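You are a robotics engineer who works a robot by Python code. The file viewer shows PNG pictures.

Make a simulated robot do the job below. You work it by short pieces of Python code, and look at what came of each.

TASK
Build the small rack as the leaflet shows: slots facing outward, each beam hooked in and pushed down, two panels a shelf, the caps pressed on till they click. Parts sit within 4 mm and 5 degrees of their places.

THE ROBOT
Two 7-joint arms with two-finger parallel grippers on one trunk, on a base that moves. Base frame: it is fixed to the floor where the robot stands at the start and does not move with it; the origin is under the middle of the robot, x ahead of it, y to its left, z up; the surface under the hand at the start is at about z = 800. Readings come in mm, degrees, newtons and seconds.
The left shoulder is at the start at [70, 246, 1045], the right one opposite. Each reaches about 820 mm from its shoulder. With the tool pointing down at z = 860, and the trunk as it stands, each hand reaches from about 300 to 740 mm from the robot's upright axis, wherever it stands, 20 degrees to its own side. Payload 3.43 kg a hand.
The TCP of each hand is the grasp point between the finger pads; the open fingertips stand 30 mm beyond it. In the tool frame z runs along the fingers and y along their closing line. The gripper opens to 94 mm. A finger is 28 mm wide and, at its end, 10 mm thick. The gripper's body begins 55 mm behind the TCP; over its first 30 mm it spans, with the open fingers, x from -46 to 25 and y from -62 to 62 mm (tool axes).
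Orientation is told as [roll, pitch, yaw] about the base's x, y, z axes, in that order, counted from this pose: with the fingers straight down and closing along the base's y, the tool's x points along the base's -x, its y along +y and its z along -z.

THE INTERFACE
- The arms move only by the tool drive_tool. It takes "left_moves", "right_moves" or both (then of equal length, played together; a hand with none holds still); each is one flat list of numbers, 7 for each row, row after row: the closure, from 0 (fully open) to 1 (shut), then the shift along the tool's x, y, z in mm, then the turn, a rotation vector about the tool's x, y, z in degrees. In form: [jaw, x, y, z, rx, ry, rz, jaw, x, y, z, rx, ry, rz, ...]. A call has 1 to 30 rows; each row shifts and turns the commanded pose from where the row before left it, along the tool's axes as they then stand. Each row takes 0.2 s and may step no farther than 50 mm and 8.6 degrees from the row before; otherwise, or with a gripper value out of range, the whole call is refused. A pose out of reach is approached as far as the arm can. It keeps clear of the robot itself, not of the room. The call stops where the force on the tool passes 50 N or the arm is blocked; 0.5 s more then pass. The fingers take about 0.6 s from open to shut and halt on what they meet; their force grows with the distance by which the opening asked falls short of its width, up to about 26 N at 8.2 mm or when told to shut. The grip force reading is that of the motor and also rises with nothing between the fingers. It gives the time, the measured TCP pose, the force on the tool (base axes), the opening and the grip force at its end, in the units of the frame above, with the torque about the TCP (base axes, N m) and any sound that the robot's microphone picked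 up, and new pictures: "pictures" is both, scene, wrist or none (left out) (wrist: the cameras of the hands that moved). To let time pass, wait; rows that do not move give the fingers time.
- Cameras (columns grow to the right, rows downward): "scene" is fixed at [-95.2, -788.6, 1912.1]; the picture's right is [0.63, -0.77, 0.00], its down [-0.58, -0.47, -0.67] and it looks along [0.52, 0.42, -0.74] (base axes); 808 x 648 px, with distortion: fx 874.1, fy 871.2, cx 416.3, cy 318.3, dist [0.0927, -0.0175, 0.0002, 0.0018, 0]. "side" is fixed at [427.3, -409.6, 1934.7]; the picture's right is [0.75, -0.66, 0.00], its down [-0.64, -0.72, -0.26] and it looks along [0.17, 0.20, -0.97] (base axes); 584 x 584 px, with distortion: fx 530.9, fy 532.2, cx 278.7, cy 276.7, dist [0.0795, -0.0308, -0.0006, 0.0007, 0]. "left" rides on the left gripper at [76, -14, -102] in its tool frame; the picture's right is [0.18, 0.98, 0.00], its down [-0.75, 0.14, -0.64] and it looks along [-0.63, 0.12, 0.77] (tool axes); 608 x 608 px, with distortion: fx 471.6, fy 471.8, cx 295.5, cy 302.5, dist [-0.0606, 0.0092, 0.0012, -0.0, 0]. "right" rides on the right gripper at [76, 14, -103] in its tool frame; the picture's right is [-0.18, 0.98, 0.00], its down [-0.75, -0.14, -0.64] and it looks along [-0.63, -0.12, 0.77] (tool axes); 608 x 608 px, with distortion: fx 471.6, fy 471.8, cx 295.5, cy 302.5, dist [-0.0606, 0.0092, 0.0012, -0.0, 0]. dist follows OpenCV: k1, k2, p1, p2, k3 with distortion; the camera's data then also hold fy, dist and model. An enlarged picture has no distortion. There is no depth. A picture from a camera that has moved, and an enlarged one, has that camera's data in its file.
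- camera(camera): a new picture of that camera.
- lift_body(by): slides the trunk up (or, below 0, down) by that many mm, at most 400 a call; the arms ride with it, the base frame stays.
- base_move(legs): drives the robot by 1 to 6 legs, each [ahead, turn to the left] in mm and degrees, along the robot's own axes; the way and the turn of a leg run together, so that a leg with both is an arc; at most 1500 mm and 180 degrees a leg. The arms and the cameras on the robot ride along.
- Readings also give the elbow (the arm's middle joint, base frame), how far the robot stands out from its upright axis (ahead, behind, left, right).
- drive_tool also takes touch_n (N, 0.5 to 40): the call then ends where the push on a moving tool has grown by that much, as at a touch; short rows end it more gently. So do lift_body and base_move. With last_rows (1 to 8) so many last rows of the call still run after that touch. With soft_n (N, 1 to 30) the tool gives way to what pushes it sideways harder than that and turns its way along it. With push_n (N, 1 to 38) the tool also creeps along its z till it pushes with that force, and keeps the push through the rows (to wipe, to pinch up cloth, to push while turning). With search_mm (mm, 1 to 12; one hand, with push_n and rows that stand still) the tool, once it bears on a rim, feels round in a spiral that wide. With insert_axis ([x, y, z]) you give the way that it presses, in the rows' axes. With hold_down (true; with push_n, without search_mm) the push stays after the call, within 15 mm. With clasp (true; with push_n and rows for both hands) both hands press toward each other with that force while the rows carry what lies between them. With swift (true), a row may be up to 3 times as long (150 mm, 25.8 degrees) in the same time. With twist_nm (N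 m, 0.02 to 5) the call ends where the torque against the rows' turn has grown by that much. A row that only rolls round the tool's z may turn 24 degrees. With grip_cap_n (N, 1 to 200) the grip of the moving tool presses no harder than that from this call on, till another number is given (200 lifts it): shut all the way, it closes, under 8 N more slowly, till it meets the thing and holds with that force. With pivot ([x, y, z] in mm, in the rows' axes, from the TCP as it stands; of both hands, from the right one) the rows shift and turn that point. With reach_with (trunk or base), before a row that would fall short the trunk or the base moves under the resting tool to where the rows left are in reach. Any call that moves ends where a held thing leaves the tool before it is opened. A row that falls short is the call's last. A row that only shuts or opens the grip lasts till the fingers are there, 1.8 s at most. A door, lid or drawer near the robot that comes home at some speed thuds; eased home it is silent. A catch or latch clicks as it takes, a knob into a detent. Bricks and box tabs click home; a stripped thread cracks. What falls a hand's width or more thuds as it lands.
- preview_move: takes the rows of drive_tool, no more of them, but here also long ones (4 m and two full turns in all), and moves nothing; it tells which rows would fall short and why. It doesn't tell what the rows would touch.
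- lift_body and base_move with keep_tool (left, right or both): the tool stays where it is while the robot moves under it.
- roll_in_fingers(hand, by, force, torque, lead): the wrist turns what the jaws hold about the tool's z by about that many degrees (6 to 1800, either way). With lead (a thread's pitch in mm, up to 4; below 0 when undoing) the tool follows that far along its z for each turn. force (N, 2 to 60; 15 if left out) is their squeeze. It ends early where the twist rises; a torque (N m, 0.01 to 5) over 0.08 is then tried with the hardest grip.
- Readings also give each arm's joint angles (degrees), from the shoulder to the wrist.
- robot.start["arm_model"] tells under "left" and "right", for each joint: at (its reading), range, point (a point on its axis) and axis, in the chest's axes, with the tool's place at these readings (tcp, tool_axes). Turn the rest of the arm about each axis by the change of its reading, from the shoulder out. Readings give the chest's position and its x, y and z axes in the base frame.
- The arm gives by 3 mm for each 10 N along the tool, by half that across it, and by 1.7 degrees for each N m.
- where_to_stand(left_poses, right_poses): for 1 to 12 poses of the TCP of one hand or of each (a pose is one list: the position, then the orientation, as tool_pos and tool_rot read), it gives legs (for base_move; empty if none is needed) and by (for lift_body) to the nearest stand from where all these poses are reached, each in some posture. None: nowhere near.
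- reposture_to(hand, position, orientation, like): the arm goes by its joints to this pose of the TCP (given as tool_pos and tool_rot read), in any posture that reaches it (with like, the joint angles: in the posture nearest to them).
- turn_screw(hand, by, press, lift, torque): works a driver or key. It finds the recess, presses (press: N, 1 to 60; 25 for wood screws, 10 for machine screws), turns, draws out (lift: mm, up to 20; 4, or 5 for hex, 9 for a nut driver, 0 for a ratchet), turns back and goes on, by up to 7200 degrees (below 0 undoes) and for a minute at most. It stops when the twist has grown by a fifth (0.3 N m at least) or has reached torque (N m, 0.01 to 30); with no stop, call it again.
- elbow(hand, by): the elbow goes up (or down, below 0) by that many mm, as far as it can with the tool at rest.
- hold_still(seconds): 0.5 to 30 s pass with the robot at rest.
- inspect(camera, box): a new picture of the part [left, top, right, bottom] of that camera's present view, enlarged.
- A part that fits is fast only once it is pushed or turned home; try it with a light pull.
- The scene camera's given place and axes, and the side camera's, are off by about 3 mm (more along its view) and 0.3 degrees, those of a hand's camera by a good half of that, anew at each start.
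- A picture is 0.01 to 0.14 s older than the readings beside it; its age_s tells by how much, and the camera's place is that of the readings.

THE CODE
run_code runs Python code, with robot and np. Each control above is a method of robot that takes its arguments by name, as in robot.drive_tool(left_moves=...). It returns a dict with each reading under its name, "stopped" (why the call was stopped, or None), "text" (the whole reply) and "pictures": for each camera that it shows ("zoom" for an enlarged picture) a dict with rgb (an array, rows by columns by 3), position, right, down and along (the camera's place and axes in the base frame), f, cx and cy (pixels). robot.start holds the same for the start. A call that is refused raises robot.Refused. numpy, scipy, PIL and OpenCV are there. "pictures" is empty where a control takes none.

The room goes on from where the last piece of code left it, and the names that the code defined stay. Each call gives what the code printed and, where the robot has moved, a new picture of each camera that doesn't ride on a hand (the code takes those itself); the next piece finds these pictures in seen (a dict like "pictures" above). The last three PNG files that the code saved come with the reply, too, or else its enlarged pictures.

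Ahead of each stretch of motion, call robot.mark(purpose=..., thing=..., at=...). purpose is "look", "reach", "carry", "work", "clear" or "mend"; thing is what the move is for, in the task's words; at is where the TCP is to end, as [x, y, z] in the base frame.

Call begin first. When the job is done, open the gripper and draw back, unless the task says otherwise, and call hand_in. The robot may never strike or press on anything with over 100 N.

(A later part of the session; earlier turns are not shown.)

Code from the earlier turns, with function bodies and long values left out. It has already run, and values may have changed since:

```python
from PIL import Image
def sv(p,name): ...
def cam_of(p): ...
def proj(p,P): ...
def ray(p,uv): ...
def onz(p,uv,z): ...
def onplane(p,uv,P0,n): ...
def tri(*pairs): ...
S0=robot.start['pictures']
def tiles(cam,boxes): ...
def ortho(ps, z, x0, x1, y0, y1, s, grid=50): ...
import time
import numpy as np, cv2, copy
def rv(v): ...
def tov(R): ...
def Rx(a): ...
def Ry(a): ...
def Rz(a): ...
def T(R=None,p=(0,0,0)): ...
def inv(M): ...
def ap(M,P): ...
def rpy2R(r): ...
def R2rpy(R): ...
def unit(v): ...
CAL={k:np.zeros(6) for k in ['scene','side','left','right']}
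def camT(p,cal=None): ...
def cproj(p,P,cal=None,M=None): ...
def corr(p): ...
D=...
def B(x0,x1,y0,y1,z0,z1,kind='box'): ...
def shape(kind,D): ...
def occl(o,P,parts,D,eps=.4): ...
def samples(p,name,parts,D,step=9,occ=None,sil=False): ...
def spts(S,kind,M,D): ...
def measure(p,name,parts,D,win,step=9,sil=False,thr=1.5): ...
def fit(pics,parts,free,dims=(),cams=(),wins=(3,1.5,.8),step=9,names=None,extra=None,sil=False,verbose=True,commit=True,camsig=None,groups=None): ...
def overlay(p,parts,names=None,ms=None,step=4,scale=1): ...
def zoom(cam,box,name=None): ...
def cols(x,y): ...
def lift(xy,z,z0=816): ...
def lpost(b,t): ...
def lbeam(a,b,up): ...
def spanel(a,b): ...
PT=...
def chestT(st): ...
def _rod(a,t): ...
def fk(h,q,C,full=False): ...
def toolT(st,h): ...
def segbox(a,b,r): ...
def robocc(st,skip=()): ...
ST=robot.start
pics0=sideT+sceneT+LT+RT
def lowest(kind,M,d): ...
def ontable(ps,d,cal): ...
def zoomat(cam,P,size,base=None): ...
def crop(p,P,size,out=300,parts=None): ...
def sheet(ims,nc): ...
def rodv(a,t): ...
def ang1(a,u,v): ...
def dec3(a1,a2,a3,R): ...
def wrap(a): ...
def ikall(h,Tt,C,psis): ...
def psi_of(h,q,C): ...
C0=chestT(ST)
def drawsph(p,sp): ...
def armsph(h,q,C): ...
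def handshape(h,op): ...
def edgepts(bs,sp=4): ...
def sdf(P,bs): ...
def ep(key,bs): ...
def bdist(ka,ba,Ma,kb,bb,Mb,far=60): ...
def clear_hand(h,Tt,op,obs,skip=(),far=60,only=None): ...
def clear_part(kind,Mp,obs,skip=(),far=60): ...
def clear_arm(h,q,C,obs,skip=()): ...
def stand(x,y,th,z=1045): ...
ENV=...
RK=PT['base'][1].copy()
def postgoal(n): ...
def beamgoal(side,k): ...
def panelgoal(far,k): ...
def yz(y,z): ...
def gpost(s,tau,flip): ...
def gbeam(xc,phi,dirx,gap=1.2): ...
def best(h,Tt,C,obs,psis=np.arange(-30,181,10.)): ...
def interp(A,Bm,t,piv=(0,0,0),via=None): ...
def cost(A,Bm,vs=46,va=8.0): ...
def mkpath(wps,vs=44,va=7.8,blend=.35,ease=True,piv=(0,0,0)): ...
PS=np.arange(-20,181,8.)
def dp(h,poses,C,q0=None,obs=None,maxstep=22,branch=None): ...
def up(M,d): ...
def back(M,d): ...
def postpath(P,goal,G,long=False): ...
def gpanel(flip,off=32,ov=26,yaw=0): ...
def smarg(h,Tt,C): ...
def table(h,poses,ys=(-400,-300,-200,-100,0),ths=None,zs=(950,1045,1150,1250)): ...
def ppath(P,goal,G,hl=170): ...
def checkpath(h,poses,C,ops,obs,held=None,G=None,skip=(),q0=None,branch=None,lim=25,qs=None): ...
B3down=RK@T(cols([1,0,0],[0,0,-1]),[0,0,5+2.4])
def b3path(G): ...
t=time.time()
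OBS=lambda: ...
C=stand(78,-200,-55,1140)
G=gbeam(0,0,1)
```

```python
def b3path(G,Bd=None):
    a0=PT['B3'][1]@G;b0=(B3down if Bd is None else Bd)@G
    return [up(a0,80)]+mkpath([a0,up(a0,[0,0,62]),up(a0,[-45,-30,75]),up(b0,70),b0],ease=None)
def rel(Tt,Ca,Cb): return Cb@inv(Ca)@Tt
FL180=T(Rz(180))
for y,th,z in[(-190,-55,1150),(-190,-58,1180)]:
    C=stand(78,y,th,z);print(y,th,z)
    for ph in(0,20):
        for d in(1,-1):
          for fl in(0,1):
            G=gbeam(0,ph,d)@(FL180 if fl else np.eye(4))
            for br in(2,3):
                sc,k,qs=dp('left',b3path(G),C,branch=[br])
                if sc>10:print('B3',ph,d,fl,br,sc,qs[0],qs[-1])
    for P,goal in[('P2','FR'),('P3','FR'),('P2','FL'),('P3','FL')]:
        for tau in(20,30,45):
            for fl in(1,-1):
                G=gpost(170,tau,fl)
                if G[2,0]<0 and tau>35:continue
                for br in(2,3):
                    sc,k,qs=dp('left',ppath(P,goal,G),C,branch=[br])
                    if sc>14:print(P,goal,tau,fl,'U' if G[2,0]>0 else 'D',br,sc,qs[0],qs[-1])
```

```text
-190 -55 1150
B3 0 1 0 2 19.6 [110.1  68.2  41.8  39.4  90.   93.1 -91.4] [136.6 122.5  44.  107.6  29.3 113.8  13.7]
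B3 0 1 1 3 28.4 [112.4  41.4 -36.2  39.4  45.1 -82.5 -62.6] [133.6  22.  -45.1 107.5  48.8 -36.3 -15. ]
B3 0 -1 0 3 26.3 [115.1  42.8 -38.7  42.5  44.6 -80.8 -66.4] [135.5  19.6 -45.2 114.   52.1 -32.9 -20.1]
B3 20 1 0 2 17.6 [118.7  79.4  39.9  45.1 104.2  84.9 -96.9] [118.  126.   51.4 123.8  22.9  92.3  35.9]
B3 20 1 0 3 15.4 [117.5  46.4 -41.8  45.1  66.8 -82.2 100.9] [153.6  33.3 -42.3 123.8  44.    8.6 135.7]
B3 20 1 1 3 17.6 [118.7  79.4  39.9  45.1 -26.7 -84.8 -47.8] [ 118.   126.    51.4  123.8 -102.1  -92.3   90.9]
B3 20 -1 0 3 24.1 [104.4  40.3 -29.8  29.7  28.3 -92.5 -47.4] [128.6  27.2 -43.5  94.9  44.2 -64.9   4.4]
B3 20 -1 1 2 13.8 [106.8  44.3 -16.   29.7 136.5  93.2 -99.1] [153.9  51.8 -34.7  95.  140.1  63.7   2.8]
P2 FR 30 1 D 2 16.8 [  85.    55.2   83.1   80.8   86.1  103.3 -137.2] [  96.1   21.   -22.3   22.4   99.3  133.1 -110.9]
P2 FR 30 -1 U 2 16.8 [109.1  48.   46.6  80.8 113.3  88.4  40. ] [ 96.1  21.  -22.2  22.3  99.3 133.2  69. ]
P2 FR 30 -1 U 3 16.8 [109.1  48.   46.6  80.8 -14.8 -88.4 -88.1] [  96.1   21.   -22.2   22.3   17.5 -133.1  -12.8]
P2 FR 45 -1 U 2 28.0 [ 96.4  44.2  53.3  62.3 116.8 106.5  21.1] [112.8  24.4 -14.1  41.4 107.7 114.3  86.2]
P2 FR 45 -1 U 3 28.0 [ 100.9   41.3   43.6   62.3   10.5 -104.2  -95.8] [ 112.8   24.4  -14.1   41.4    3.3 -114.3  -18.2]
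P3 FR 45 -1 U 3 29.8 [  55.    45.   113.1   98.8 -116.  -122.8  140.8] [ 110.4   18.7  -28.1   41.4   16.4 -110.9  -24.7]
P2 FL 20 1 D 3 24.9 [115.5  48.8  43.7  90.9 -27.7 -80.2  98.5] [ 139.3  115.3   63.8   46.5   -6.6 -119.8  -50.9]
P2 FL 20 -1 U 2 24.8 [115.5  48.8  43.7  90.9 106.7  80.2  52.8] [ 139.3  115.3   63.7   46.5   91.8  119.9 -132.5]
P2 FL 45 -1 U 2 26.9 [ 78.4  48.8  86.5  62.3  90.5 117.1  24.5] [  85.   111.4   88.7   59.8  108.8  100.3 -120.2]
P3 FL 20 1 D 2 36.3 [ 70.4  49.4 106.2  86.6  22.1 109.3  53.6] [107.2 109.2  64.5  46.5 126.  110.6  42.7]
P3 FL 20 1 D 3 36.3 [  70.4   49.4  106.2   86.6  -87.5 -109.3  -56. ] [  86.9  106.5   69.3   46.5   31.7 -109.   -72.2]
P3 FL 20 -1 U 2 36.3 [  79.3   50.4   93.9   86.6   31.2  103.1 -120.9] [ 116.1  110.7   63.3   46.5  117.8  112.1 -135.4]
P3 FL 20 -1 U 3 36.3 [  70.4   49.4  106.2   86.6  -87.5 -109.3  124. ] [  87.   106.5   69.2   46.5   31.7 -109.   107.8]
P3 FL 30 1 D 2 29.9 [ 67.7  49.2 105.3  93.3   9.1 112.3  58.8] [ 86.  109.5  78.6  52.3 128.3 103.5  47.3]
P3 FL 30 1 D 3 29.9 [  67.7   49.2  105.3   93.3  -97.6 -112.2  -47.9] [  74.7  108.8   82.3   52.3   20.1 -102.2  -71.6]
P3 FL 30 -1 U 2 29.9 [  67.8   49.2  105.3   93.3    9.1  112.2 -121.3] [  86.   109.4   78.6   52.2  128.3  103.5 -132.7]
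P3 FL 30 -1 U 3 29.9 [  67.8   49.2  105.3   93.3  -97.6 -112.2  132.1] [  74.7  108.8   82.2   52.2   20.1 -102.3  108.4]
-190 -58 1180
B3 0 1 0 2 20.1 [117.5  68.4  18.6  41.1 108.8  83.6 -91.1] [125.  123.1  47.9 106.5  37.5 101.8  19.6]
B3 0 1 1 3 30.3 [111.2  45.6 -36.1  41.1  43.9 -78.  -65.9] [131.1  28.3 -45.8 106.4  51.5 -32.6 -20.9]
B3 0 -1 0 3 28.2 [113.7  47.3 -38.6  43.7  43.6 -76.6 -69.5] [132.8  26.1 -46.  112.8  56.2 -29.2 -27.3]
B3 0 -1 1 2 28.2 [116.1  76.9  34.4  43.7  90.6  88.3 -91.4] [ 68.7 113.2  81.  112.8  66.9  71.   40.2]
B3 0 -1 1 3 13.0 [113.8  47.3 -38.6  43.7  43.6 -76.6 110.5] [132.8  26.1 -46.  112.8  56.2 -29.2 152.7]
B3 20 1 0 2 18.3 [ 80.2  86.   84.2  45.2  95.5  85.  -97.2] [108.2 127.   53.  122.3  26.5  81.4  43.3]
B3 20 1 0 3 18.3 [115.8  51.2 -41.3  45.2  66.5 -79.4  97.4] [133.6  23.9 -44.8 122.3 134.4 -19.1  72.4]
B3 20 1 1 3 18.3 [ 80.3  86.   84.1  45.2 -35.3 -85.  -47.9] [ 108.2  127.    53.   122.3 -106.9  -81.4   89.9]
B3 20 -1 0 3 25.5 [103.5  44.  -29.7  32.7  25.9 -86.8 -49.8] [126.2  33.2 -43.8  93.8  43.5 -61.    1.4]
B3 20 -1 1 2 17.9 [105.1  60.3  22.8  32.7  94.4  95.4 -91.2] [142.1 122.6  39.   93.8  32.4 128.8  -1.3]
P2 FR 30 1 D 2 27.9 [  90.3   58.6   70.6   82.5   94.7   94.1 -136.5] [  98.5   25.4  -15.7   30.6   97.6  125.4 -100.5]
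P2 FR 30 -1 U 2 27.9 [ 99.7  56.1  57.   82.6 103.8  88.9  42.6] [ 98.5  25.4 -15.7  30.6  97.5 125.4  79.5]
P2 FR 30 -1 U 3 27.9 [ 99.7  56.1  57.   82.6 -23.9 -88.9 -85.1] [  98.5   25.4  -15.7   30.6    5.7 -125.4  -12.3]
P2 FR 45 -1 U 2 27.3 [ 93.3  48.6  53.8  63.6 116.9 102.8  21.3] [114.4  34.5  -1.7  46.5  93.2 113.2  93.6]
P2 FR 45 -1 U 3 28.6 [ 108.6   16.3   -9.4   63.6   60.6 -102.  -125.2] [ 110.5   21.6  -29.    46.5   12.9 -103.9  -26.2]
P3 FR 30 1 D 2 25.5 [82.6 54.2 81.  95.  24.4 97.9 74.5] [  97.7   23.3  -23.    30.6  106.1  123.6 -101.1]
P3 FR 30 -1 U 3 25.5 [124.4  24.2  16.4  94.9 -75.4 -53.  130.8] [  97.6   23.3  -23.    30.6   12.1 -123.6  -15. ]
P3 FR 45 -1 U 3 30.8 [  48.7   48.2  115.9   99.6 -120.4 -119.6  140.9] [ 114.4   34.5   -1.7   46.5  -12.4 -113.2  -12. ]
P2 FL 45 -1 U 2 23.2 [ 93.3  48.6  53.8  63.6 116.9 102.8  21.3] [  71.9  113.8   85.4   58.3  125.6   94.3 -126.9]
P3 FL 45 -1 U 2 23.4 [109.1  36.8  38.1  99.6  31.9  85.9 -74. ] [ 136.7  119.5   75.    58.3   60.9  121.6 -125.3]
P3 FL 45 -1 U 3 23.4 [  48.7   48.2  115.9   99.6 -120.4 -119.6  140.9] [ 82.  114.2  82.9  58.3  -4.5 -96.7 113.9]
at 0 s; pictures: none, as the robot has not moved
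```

```python
lib6=r'''
STATE={'st':robot.start};CMD={h:toolT(robot.start,h) for h in('left','right')};JAW={'left':94.,'right':94.};LOG=[]
def S(): return STATE['st']
def upd(r):
    st=dict(STATE['st']);st.update({k:v for k,v in r.items() if k!='pictures'});STATE['st']=st;LOG.append(st);return r
def TT(h): return toolT(S(),h)
def QQ(h): return np.array(S()[h+'_joint angles'])
def CH(): return chestT(S())
def perr(A,Bm): return np.round(A[:3,3]-Bm[:3,3],2),np.round(tov(A[:3,:3]@Bm[:3,:3].T),2)
def mkrows(A,poses,ops):
    ops=list(ops) if np.ndim(ops) else [ops]*len(poses);rows=[]
    for P,o in zip(poses,ops):
        d=inv(A)@P;rows+=[float(np.clip(1-o/94.,0,1)),*map(float,d[:3,3]),*map(float,tov(d[:3,:3]))];A=P
    return rows
def show(h,r):
    st=S();f=lambda v,p=1:np.array2string(np.array(v,float),precision=p)
    print('t',st['t'],h,'stop:',r['stopped'],'pos',f(st[h+'_tool_pos']),'F',f(st[h+'_wrist_force']),'M',f(st[h+'_moment'],2),'op',st[h+'_opening'],'grip',st[h+'_grasp_force'],'q',f(QQ(h),0),'psi',round(psi_of(h,QQ(h),CH())))
    known=('t:','left_','right_','trunk travel','robot x','stands out','chest')
    for l in r['text'].split('\n'):
        if l and not l.startswith(known):print('   >>',l)
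def go(h,poses,ops=None,**kw):
    if ops is None:ops=JAW[h]
    ops=list(ops) if np.ndim(ops) else [ops]*len(poses)
    for i in range(0,len(poses),30):
        r=upd(robot.drive_tool(**{h+'_moves':mkrows(CMD[h],poses[i:i+30],ops[i:i+30])},**kw));tgt=poses[i:i+30][-1];JAW[h]=ops[i:i+30][-1]
        e=perr(TT(h),tgt);show(h,r)
        bad=r['stopped'] or np.linalg.norm(e[0])>6 or 'push_n' in kw
        print('   err',np.array2string(e[0],precision=2),np.array2string(e[1],precision=2))
        CMD[h]=TT(h) if bad else tgt.copy()
        if bad:break
    return r
def preview(h,poses,ops=None):
    if ops is None:ops=JAW[h]
    if len(poses)>30:
        k=np.unique(np.round(np.linspace(0,len(poses)-1,30)).astype(int));poses=[poses[i] for i in k];ops=[ops[i] for i in k] if np.ndim(ops) else ops
    t=robot.preview_move(**{h+'_moves':mkrows(CMD[h],poses,ops)})['text'];print('preview:',t);return t.startswith('every')
def body(fn,**kw):
    Ca=CH();r=upd(getattr(robot,fn)(**kw))
    for h in CMD:CMD[h]=TT(h)
    print(fn,'stop:',r['stopped'],S()['robot x, y, heading'],S()['chest position'],'t',S()['t']);return r
def mark(p,thing,M): robot.mark(purpose=p,thing=thing,at=[round(float(v),1) for v in M[:3,3]])
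def ramp(a,b,n,f=.7): return list(np.interp(np.arange(1,n+1),[0,max(1,n*f)],[a,b]))
'''
open('lib6.py','w').write(lib6); exec(lib6)
Gb3=gbeam(0,0,-1,gap=2.5); g=PT['B3'][1]@Gb3
mark('reach','far beam',g)
r=body('lift_body',by=115)
x,y=75,-190; a=np.degrees(np.arctan2(y,x)); d=2*(-57-a); Lg=np.hypot(x,y)*np.radians(d/2)/np.sin(np.radians(d/2))
print(a,d,Lg)
r=body('base_move',legs=[[0,float(a-d/2)],[float(Lg),float(d)]]); print(r['text'])
```

```text
lift_body stop: None [1.1, 1.0, 0.0] [0.2, -0.2, 1159.5] t 2.0
-68.45902408146156 22.918048162923128 205.63511230078583
base_move stop: None [78.8, -193.4, -55.6] [77.5, -187.4, 1159.0] t 7.8
t: 7.8
left_tool_pos: [538.2, -531.9, 1261.7]
left_tool_rot: [0.0, 0.0, -55.5]
left_wrist_force: [-0.2, 0.2, -0.1]
left_moment: [0.02, 0.0, -0.01]
left_opening: 94.2
left_grasp_force: 0.0
left_joint angles: [151.4, 11.5, 29.7, 64.4, 15.5, -115.7, 59.1]
left_elbow: [450.1, -211.2, 1400.1]
right_tool_pos: [109.7, -609.9, 1243.5]
right_tool_rot: [0.1, -0.1, -55.4]
right_wrist_force: [0.8, -0.4, 0.4]
right_moment: [0.0, 0.01, -0.02]
right_opening: 93.7
right_grasp_force: 0.1
right_joint angles: [169.8, 46.6, 46.4, 111.0, 2.2, -120.0, 87.8]
right_elbow: [-214.5, -542.5, 1368.7]
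trunk travel left (down, up): [-740.0, 100.0]
robot x, y, heading: [78.8, -193.4, -55.6]
stands out: [603.0, 272.0, 362.0, 521.0]
chest position: [77.5, -187.4, 1159.0]
chest axes: [[0.5662, -0.8243, 0.0009], [0.8243, 0.5662, 0.0004], [-0.0008, 0.0005, 1.0]]
at 8 s; pictures: scene, side
```

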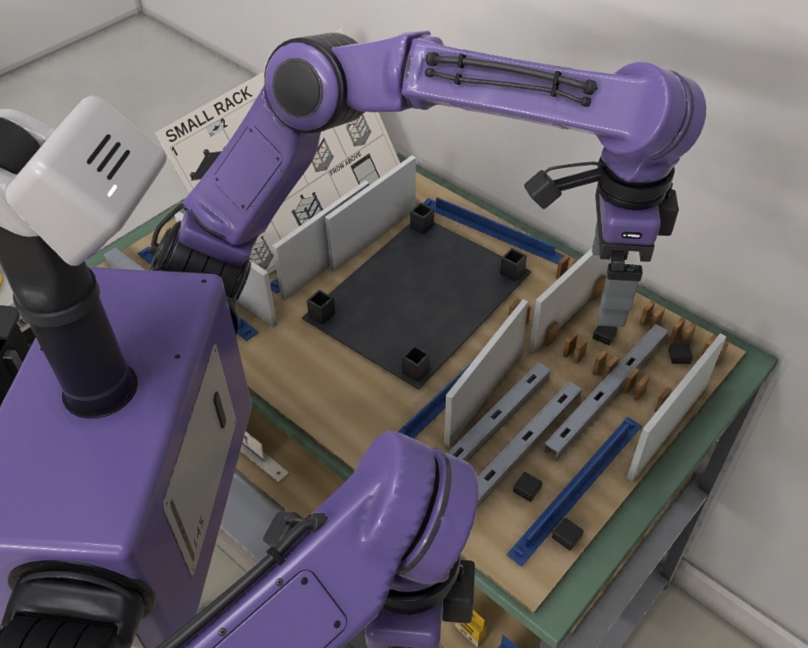

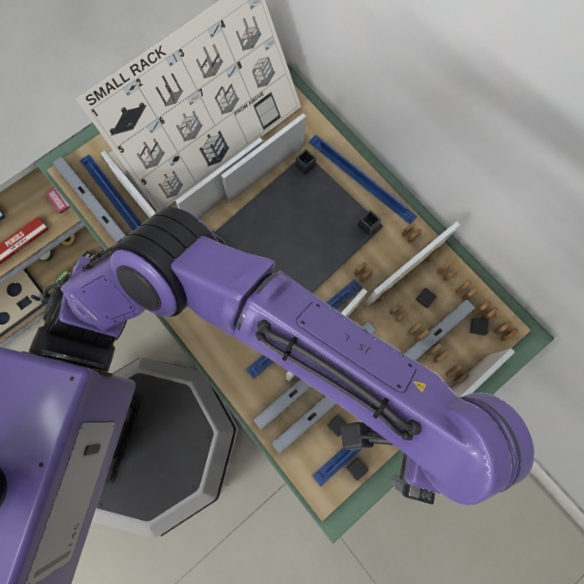

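```python
def snap(cam):
    p=robot.camera(camera=cam)['pictures'][cam];p['cam']=cam;return p
def handtiles(h,size=150,rows=(0,140,280),cols_=(0,150,300,450)):
    oc=robocc(S());o=[]
    for y in rows:
        for x in cols_:
            p=zoom(h,[x,y,x+size,y+size]);p['occ']=oc;o.append(p)
    return o
L1=snap('left');L1['occ']=robocc(S());sv(overlay(L1,PT,scale=2,step=2),'a.png')
LT1=handtiles('left')
CAL['tmp']=CAL['left'].copy()
for p in LT1:p['cam']='tmp'
_=fit(LT1,PT,{},names=list(PT),cams=['tmp'],wins=(4,2,1),camsig=[10,10,10,1,1,1])
print(CAL['left'])
for p in LT1:p['cam']='left'
print(fk('left',QQ('left'),CH())[:3,3],TT('left')[:3,3])
```

```text
base [ 708.8 -131.5  812.3] moved [] sd [] 
P1 [ 389.  -385.9  824.1] moved [] sd []  tmp:161/0.12
P2 [ 387.2 -443.9  824.1] moved [] sd []  tmp:299/0.10
P3 [ 886.6 -496.8  824.1] moved [] sd []  tmp:741/0.11
P4 [428.8 347.  824.1] moved [] sd [] 
B1 [469.7 174.1 814.6] moved [] sd [] 
B2 [706.8  71.1 814.6] moved [] sd [] 
B3 [ 922.6 -133.5  814.6] moved [] sd [] 
B4 [ 594.6 -303.7  814.6] moved [] sd [] 
B5 [ 559.1 -547.4  814.6] moved [] sd []  tmp:462/0.15
A1 [505.1 121.8 874.3] moved [] sd [] 
A2 [663.3  42.2 874.3] moved [] sd [] 
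A3 [768.8  24.2 874.3] moved [] sd [] 
A4 [ 603.9 -348.8  874.4] moved [] sd []  tmp:54/0.04
A5 [ 835.5 -357.   874.3] moved [] sd []  tmp:146/0.08
A6 [ 727.3 -598.6  874.4] moved [] sd []  tmp:344/0.12
C1 [ 509.5 -494.   812.3] moved [] sd [] 
C2 [ 483.2 -577.9  812.3] moved [] sd []  tmp:32/0.10
C3 [ 831.2 -427.1  812.3] moved [] sd []  tmp:71/0.13
C4 [ 869.5 -542.7  812.3] moved [] sd [] 
tmp [-0.6   0.88 -0.48  0.05  0.2  -0.08]
[ 0.4  2.4 -1.2 -0.1  0.2 -0.1]
[ 536.8 -531.7 1261.4] [ 538.2 -531.9 1261.7]
at 8 s; pictures: a.png
```

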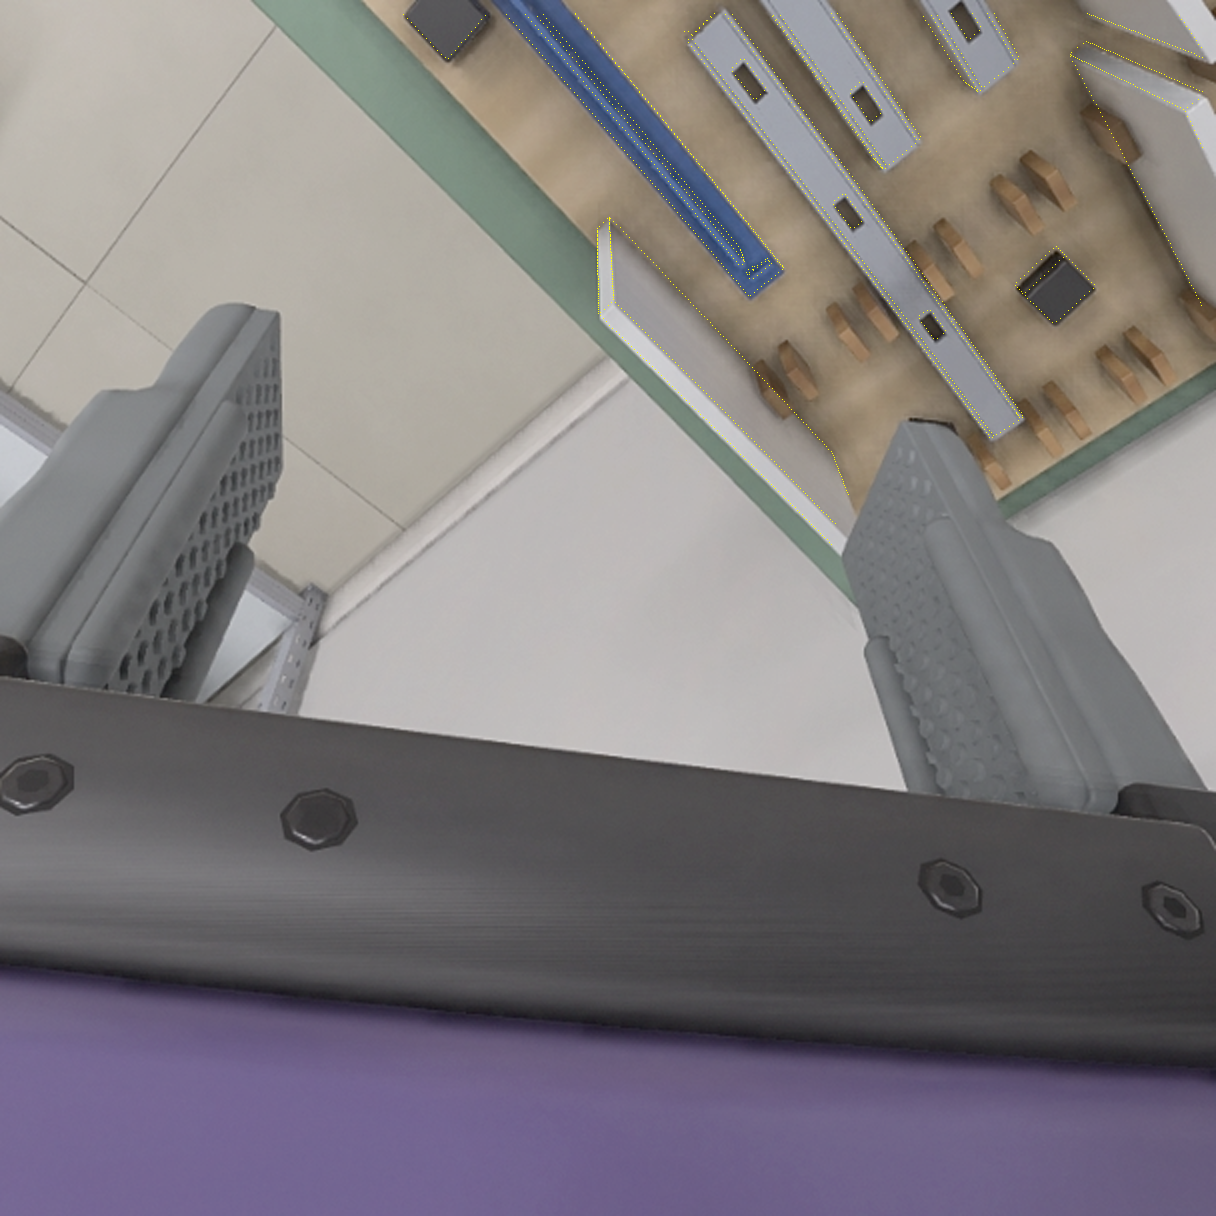

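```python
Gb3=gbeam(0,0,-1,gap=2.5); g=PT['B3'][1]@Gb3
pre=up(g,45)
ps=mkpath([CMD['left'],up(g,[-15,-10,130]),pre]); ops=ramp(94,30,len(ps))
print(len(ps))
qs=checkpath('left',ps,CH(),ops,OBS(),q0=QQ('left'),lim=40)
preview('left',ps+[g],ops+[30])
```

```text
18
margin 26.5 fail at None of 18
  hand-wall 20.0@17; arm-wall 23.8@17; hand-B3 28.6@17
  q first [ 143.3   25.    50.5   68.1   -0.4 -123.3   71.7] last [ 93.4  73.9  63.6  39.9 -44.3 -90.9 -37.8] psi [52, 68, 76, 92, 92, 92, 92, 84, 68]
preview: every row is in reach
at 8 s; pictures: scene, side
```

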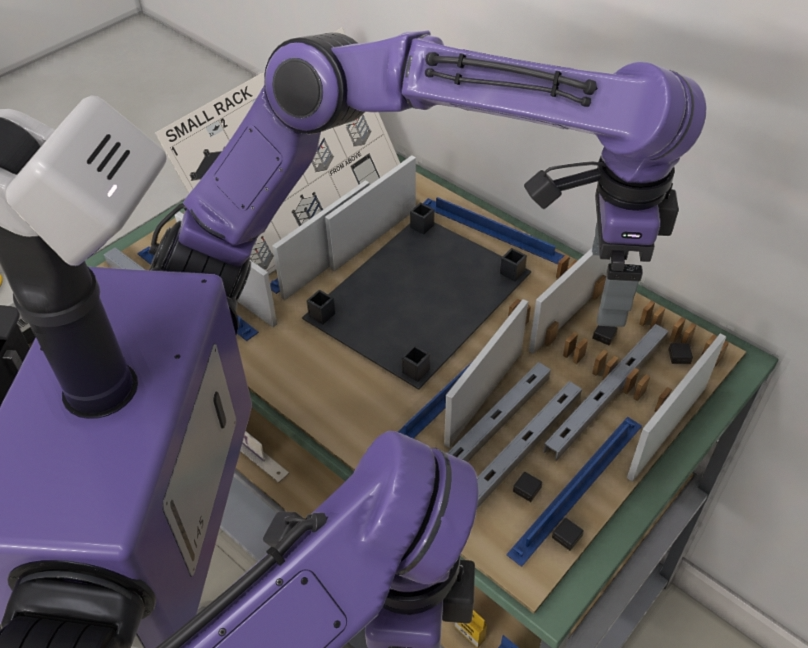

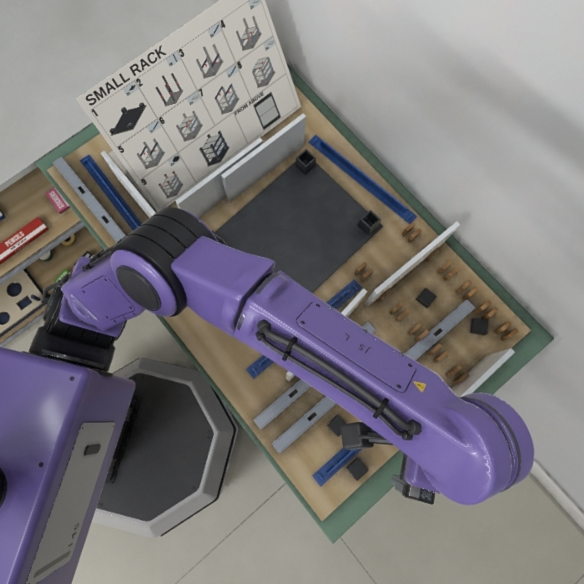

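```python
mark('reach','far beam',g)
r=go('left',ps,ops)
L2=snap('left');L2['occ']=robocc(S());sv(overlay(L2,PT,scale=1.5,step=3),'a.png')
LT2=handtiles('left')
CAL['tmp']=CAL['left'].copy()
for p in LT2:p['cam']='tmp'
_=fit(LT2,PT,{},names=['B3','base','A3'],cams=['tmp'],wins=(4,2,1),camsig=[10,10,10,1,1,1])
for p in LT2:p['cam']='left'
print(CH()[:3,3])
```

```text
t 11.8 left stop: None pos [ 921.  -118.9  889.7] F [ 0.5 -0.1  0.7] M [0.   0.05 0.01] op 30.0 grip 0.0 q [114.  68.  21.  42. -24. -82. -45.] psi 43
   >> left joints allow a turn about the tool's z of: [130.0, -230.0]
   err [-1.01  0.56 -2.42] [ 0.    0.   -0.05]
B3 [ 922.6 -133.5  814.6] moved [] sd []  tmp:957/0.11
base [ 708.8 -131.5  812.3] moved [] sd []  tmp:347/0.15
A3 [768.8  24.2 874.3] moved [] sd [] 
tmp [-1.    0.97 -2.13 -0.11  0.28  0.03]
[  79.3 -188.5 1158.7]
at 12 s; pictures: scene, side, a.png
```

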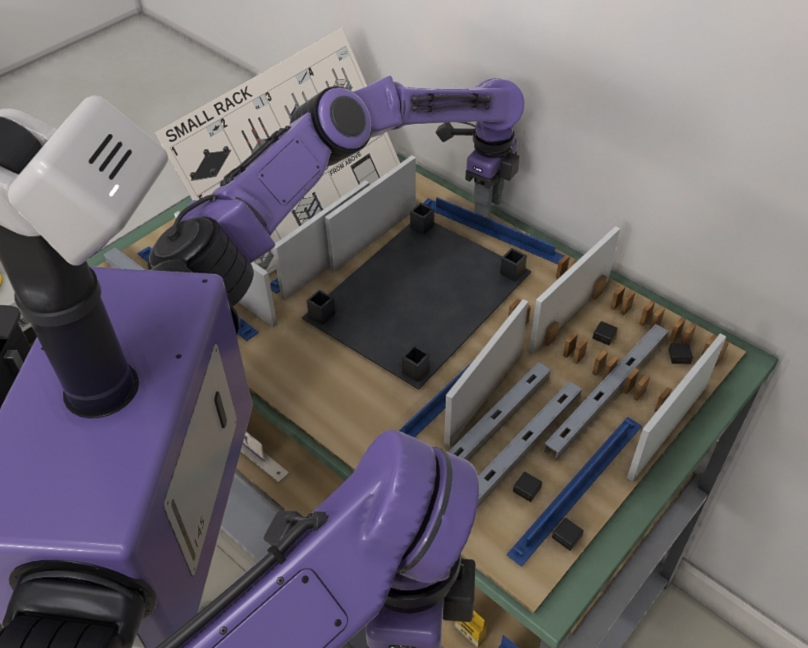

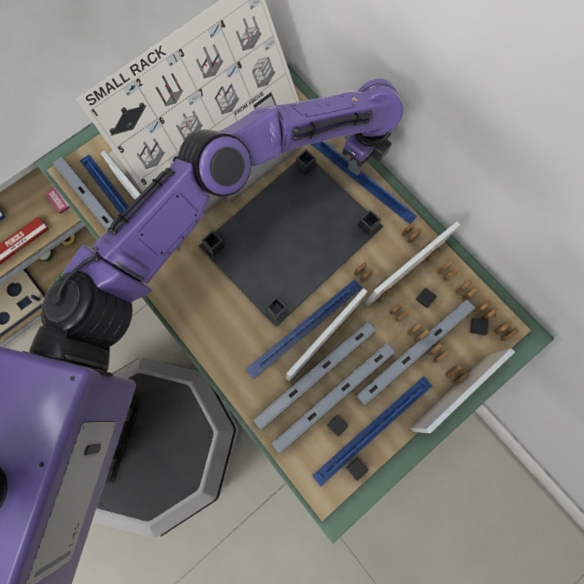

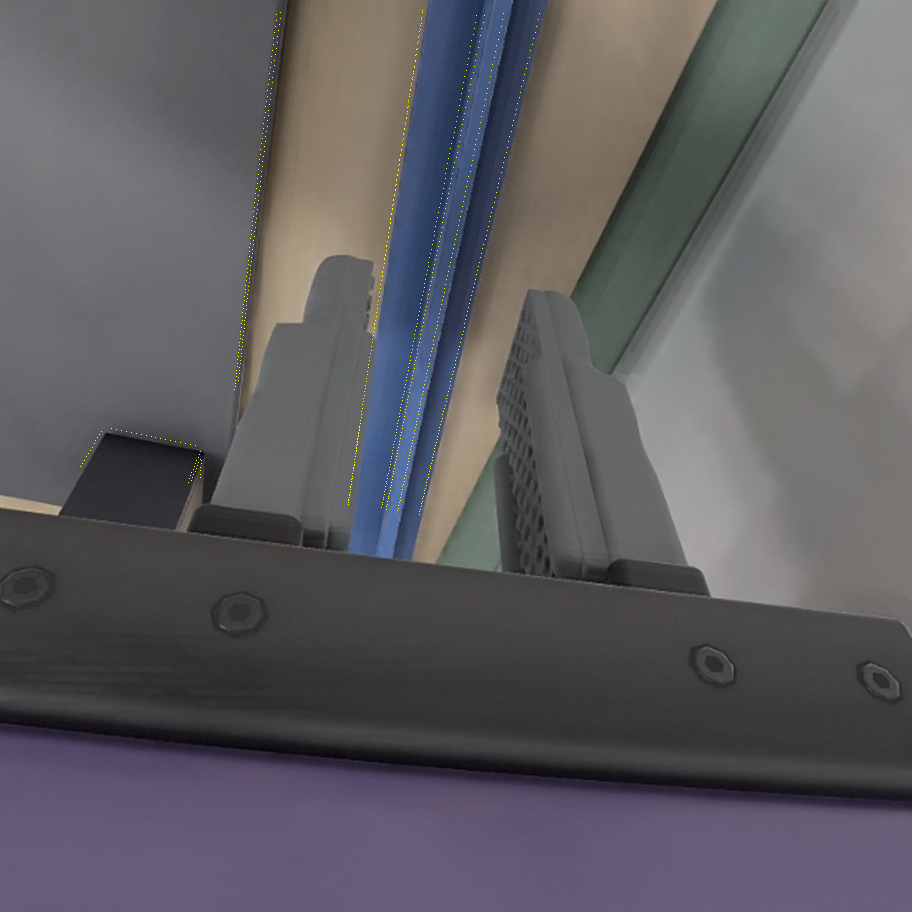

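```python
t=time.time()
def ontable(ps,d,cal): return np.array([(lowest(*ps[n],d)-d['ZT'])*20 for n in ps])
free={n:[3,3,3,0,0,1] for n in PT}
import io,contextlib
def quiet(f,*a,tail=5,**k):
    b=io.StringIO()
    with contextlib.redirect_stdout(b): r=f(*a,**k)
    print('\n'.join(b.getvalue().strip().split('\n')[-tail:]));return r
_=quiet(fit,pics0+LT1+LT2,PT,free,dims=['ZT'],cams=['scene','side','left','right'],wins=(2,1),step=22,extra=ontable,tail=25)
print(time.time()-t)
```

```text
base [ 708.8 -132.6  812.1] moved [ 0.02 -1.09 -0.2   0.08] sd [0.22 0.34 0.59 0.04]  scene:579/0.18 side:417/0.21 left:208/0.22 right:256/0.20
P1 [ 389.2 -387.3  823.9] moved [ 0.24 -1.47 -0.21  0.06] sd [0.27 0.25 0.59 0.04]  scene:491/0.04 side:259/0.13 left:66/0.16 right:125/0.11
P2 [ 387.6 -445.4  823.9] moved [ 0.31 -1.5  -0.21  0.06] sd [0.29 0.25 0.59 0.04]  scene:416/0.04 side:253/0.11 left:120/0.12 right:227/0.10
P3 [ 886.9 -497.8  823.9] moved [ 0.35 -0.98 -0.21  0.06] sd [0.33 0.43 0.59 0.04]  scene:451/0.04 side:217/0.10 left:300/0.11
P4 [428.2 345.6 823.9] moved [-0.6  -1.39 -0.21  0.07] sd [0.38 0.37 0.59 0.05]  scene:279/0.04 side:238/0.15 right:4/0.21
B1 [469.3 172.7 814.4] moved [-0.39 -1.4  -0.22  0.07] sd [0.29 0.33 0.59 0.06]  scene:166/0.11 side:169/0.20 left:3/0.15 right:34/0.08
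B2 [706.3  70.  814.4] moved [-0.43 -1.18 -0.21  0.05] sd [0.37 0.34 0.59 0.06]  side:5/0.13 left:232/0.12 right:7/0.18
B3 [ 922.4 -134.4  814.4] moved [-0.12 -0.86 -0.21  0.08] sd [0.24 0.47 0.59 0.06]  scene:240/0.16 side:158/0.07 left:380/0.11
B4 [ 594.8 -305.   814.4] moved [ 0.15 -1.25 -0.22  0.05] sd [0.28 0.29 0.59 0.05]  scene:146/0.10 side:203/0.31 right:299/0.08
B5 [ 559.5 -548.7  814.4] moved [ 0.43 -1.36 -0.21  0.06] sd [0.34 0.29 0.59 0.05]  scene:352/0.11 side:191/0.13 left:196/0.12 right:90/0.12
A1 [504.8 120.4 874.1] moved [-0.31 -1.34 -0.21  0.07] sd [0.29 0.36 0.59 0.07]  scene:36/0.12 side:109/0.10 left:51/0.10 right:31/0.07
A2 [663.1  41.1 874.1] moved [-0.24 -1.1  -0.21  0.1 ] sd [0.3  0.33 0.59 0.11]  scene:19/0.06 side:72/0.06 left:103/0.12 right:16/0.37
A3 [768.6  23.2 874.1] moved [-0.16 -0.96 -0.21  0.08] sd [0.35 0.38 0.59 0.09]  scene:92/0.12 side:103/0.06 left:3/0.02
A4 [ 604.1 -350.   874.1] moved [ 0.19 -1.22 -0.21  0.07] sd [0.33 0.31 0.59 0.06]  scene:138/0.06 side:95/0.08 left:22/0.06 right:83/0.20
A5 [ 835.6 -358.   874.1] moved [ 0.16 -0.98 -0.2   0.04] sd [0.38 0.41 0.59 0.06]  scene:165/0.10 side:113/0.06 left:59/0.13
A6 [ 727.8 -599.8  874.1] moved [ 0.5  -1.18 -0.21  0.05] sd [0.35 0.36 0.59 0.06]  scene:159/0.07 side:133/0.09 left:141/0.09 right:19/0.17
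C1 [ 510.  -495.3  812.1] moved [ 0.41 -1.39 -0.21  0.1 ] sd [0.33 0.32 0.59 0.64]  scene:37/0.07 side:18/0.11 right:54/0.10
C2 [ 483.7 -579.3  812.1] moved [ 0.45 -1.41 -0.21 -0.03] sd [0.42 0.35 0.59 0.77]  scene:21/0.06 side:12/0.13 left:11/0.11
C3 [ 831.5 -428.1  812.1] moved [ 0.34 -1.02 -0.21  0.13] sd [0.36 0.43 0.59 0.65]  scene:37/0.11 side:32/0.17 left:21/0.15
C4 [ 869.9 -543.7  812.1] moved [ 0.38 -1.03 -0.21 -0.1 ] sd [0.45 0.5  0.59 0.83]  scene:25/0.09 side:15/0.09
{'ZT': 812.07}
scene [ 1.25  0.65 -6.26 -0.01 -0.11  0.02]
side [ 2.73 -0.53 -0.94 -0.08 -0.1   0.02]
left [-1.04  1.72 -0.3   0.    0.22 -0.15]
right [-2.41 -1.06 -1.04  0.31  0.1  -0.12]
13.061420917510986
at 12 s; pictures: none, as the robot has not moved
```

```python
def go(h,poses,ops=None,start=None,**kw):
    if ops is None:ops=JAW[h]
    ops=list(ops) if np.ndim(ops) else [ops]*len(poses);A=TT(h) if start is None else start
    for i in range(0,len(poses),30):
        r=upd(robot.drive_tool(**{h+'_moves':mkrows(A,poses[i:i+30],ops[i:i+30])},**kw));tgt=poses[i:i+30][-1];JAW[h]=ops[i:i+30][-1]
        e=perr(TT(h),tgt);show(h,r);print('   err',np.array2string(e[0],precision=2),np.array2string(e[1],precision=2))
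        CMD[h]=TT(h);A=tgt
        if r['stopped'] or np.linalg.norm(e[0])>8:break
    return r
CMD={h:TT(h) for h in CMD}
RK=PT['base'][1].copy();ZT=D['ZT']
Gb3=gbeam(-12,0,-1,gap=3); g=PT['B3'][1]@Gb3
ps=mkpath([TT('left'),g],vs=25,ease=([.6],[.6,.3]))
r=go('left',ps+[g],[30]*len(ps)+[0])
Gb3=inv(PT['B3'][1])@TT('left')
B3down=RK@T(cols([1,0,0],[0,0,-1]),[0,0,5+2.4])
a0=TT('left');b0=up(B3down,6)@Gb3
ps=mkpath([a0,up(a0,[0,0,66]),up(a0,[-50,-28,82]),up(b0,[10,0,72]),b0],va=7,vs=35)
qs=checkpath('left',ps,CH(),4,OBS(),'B3',Gb3,q0=QQ('left'))
```

```text
t 13.4 left stop: None pos [ 923.  -109.5  849.5] F [ 0.1 -0.6 -0.2] M [-0.06 -0.01 -0.06] op 3.3 grip 25.9 q [102.  66.  25.  36. -17. -77. -51.] psi 36
   >> left joints allow a turn about the tool's z of: [120.0, -230.0]
   err [ 2.47 -1.1   2.09] [-0.09 -0.11 -0.13]
margin 25.9 fail at None of 19
  part-base 6.0@18; part-hold 9.1@0; part-table 10.8@18; part-A3 11.8@2; hand-base 13.4@18; hand-table 18.2@18; hand-wall 19.4@0; arm-wall 23.5@0
  q first [108.9  63.5  10.9  37.8  -9.1 -76.6 -52.9] last [136.6  19.  -45.8 116.9  53.7 -31.4 -22.7] psi [28, 4, -20, -20, -20, -20, -20, -20, -20, -20]
at 13 s; pictures: scene, side
```

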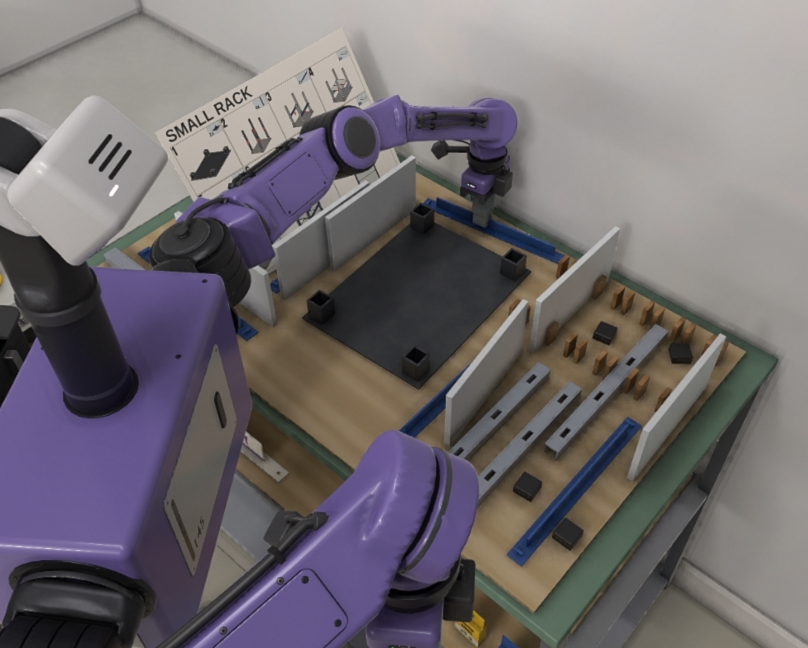

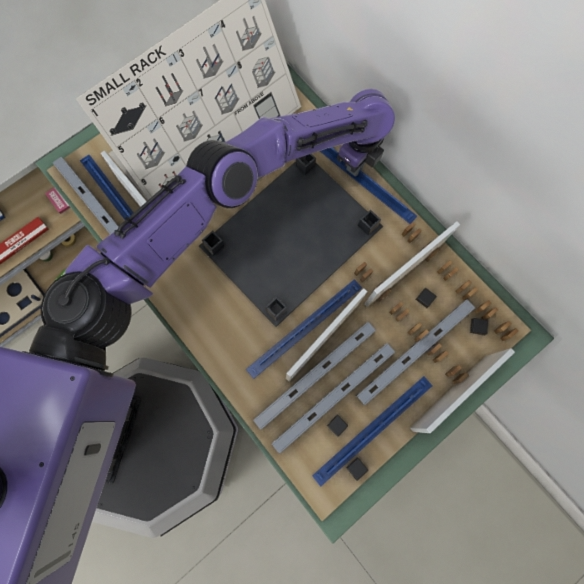

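```python
def keypts(n):
    k,M=PT[n]
    if k=='post':P=[[0,0,z] for z in(30,155,280)]
    elif k=='beam':P=[[x,-5,0] for x in(-115,0,115)]
    elif k=='panel':P=[[x,y,0] for x in(-35,35) for y in(-75,75)]
    elif k=='cap':P=[[0,0,8]]
    else:P=[[x,y,30] for x in(-135,135) for y in(-95,95)]
    return ap(M,P)
def shots(pts,cams=('side','scene'),size=130):
    oc=robocc(S());o=[]
    for c in cams:
        b=S0[c] if c in S0 else snap(c);done=[]
        for P in pts:
            u=cproj(b,P)[0]
            if any(np.abs(u-v).max()<b['rgb'].shape[0]/6*.33 for v in done):continue
            p=zoomat(c,P,size,b)
            if p is not None:p['occ']=oc;o.append(p);done.append(u)
    return o
def look(names,cams=('side','scene'),sig=(4,4,4,2,2,2),wins=(4,2,1,.7),pts=None,pics=None,**kw):
    names=[names] if isinstance(names,str) else names
    pics=pics or shots(np.vstack([keypts(n) for n in names]) if pts is None else pts,cams)
    fit(pics,PT,{n:list(sig) for n in names},wins=wins,step=10,**kw);STATE['pics']=pics;return pics
def dummy(): Image.fromarray(np.zeros((8,8,3),np.uint8)).save('z.png')
old=PT['B3'][1].copy()
pics=look('B3');print(perr(PT['B3'][1],old))
Gb3=inv(PT['B3'][1])@TT('left');print(Gb3[:3,3])
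dummy()
```

```text
B3 [ 923.2 -134.3  814.4] moved [ 0.74  0.    0.02  0.06 -0.41  0.03] sd [0.14 0.14 0.18 0.1  0.3  0.08]  scene:950/0.09 side:517/0.07
(array([0.7, 0. , 0. ]), array([ 0.1, -0.4,  0. ]))
[-24.7 -35.    2.9]
at 13 s; pictures: z.png
```

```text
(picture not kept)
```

```python
lib7=r'''
VAR={'left':.5,'right':1.5};VARR={'left':.005,'right':.01};ERR=[]
def E(h): return CMD[h].copy()
def fuse(h,dist,rot=0):
    VAR[h]+=(.0015*dist)**2+(.004*rot)**2;VARR[h]+=(.00008*dist)**2+(.0005*rot)**2
    k=VAR[h]/(VAR[h]+1.5);kr=VARR[h]/(VARR[h]+.01);M=TT(h);A=CMD[h]
    CMD[h]=T(rv(kr*tov(M[:3,:3]@A[:3,:3].T))@A[:3,:3],A[:3,3]+k*(M[:3,3]-A[:3,3]));VAR[h]*=1-k;VARR[h]*=1-kr
def go(h,poses,ops=None,**kw):
    if ops is None:ops=JAW[h]
    ops=list(ops) if np.ndim(ops) else [ops]*len(poses);A0=CMD[h]
    for i in range(0,len(poses),30):
        r=upd(robot.drive_tool(**{h+'_moves':mkrows(CMD[h],poses[i:i+30],ops[i:i+30])},**kw));tgt=poses[i:i+30][-1];JAW[h]=ops[i:i+30][-1]
        e=perr(TT(h),tgt);show(h,r);print('   err',np.array2string(e[0],precision=1),np.array2string(e[1],precision=2));ERR.append((h,e))
        bad=r['stopped'] or np.linalg.norm(e[0])>7 or 'push_n' in kw or 'soft_n' in kw
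        if bad: CMD[h]=TT(h);VAR[h]=1.5;return r
        CMD[h]=tgt.copy()
    d=np.linalg.norm(A0[:3,3]-tgt[:3,3])
    if d>70: fuse(h,d,np.linalg.norm(tov(A0[:3,:3].T@tgt[:3,:3])))
    return r
def body(fn,**kw):
    r=upd(getattr(robot,fn)(**kw))
    for h in CMD:
        if fn=='lift_body' and not r['stopped']:
            if kw.get('keep_tool') not in(h,'both'):CMD[h]=up(CMD[h],kw['by'])
            VAR[h]+=.5;fuse(h,0)
        else: CMD[h]=TT(h);VAR[h]=1.5;VARR[h]=.01
    print(fn,'stop:',r['stopped'],S()['robot x, y, heading'],S()['chest position'],'t',S()['t']);return r
HELD={}
def sync(h):
    if h in HELD: n,G=HELD[h];PT[n]=(PT[n][0],CMD[h]@inv(G))
def grab(h,n): HELD[h]=(n,inv(PT[n][1])@CMD[h])
def show(h,r):
    st=S();f=lambda v,p=1:np.array2string(np.array(v,float),precision=p)
    print('t',st['t'],h,'stop:',r['stopped'],'pos',f(st[h+'_tool_pos']),'F',f(st[h+'_wrist_force']),'M',f(st[h+'_moment'],2),'op',st[h+'_opening'],'grip',st[h+'_grasp_force'],'q',f(QQ(h),0),'psi',round(psi_of(h,QQ(h),CH())))
    known=('t:','left_','right_','trunk travel','robot x','stands out','chest','left joints allow','right joints allow')
    for l in r['text'].split('\n'):
        if l and not l.startswith(known):print('   >>',l)
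'''
open('lib7.py','w').write(lib7); exec(lib7)
CMD['left']=up(g,[.8,-.7,2.2]);grab('left','B3');Gb3=HELD['left'][1]
a0=E('left');b0=up(B3down,5)@Gb3
ps=mkpath([a0,up(a0,[0,0,66]),up(a0,[-50,-28,82]),up(b0,[10,0,72]),b0],va=7,vs=35)
mark('carry','far beam',B3down@Gb3)
if preview('left',ps):
    r=go('left',ps);sync('left');old=PT['B3'][1].copy()
    pics=look('B3');print(perr(PT['B3'][1],B3down));grab('left','B3')
```

```text
preview: every row is in reach
t 17.7 left stop: None pos [ 684.  -134.4  858.9] F [ 0.1 -1.  -0.8] M [0.04 0.01 0.  ] op 3.4 grip 26.1 q [ 131.  128.   47.  117.  -76. -114.   93.] psi 109
   err [ 0.5 -2.2 -0.7] [-0.19  0.11 -0.04]
B3 [ 707.8 -134.8  823.5] moved [-1.17 -1.45 -0.66 -0.5   0.13  0.13] sd [0.15 0.11 0.23 0.28 0.07 0.04]  scene:1036/0.14 side:572/0.13
(array([-1. , -2.2,  4.1]), array([-0.6,  0.2,  0.1]))
at 18 s; pictures: scene, side, 167_zoom.png, 168_zoom.png, 169_zoom.png
```

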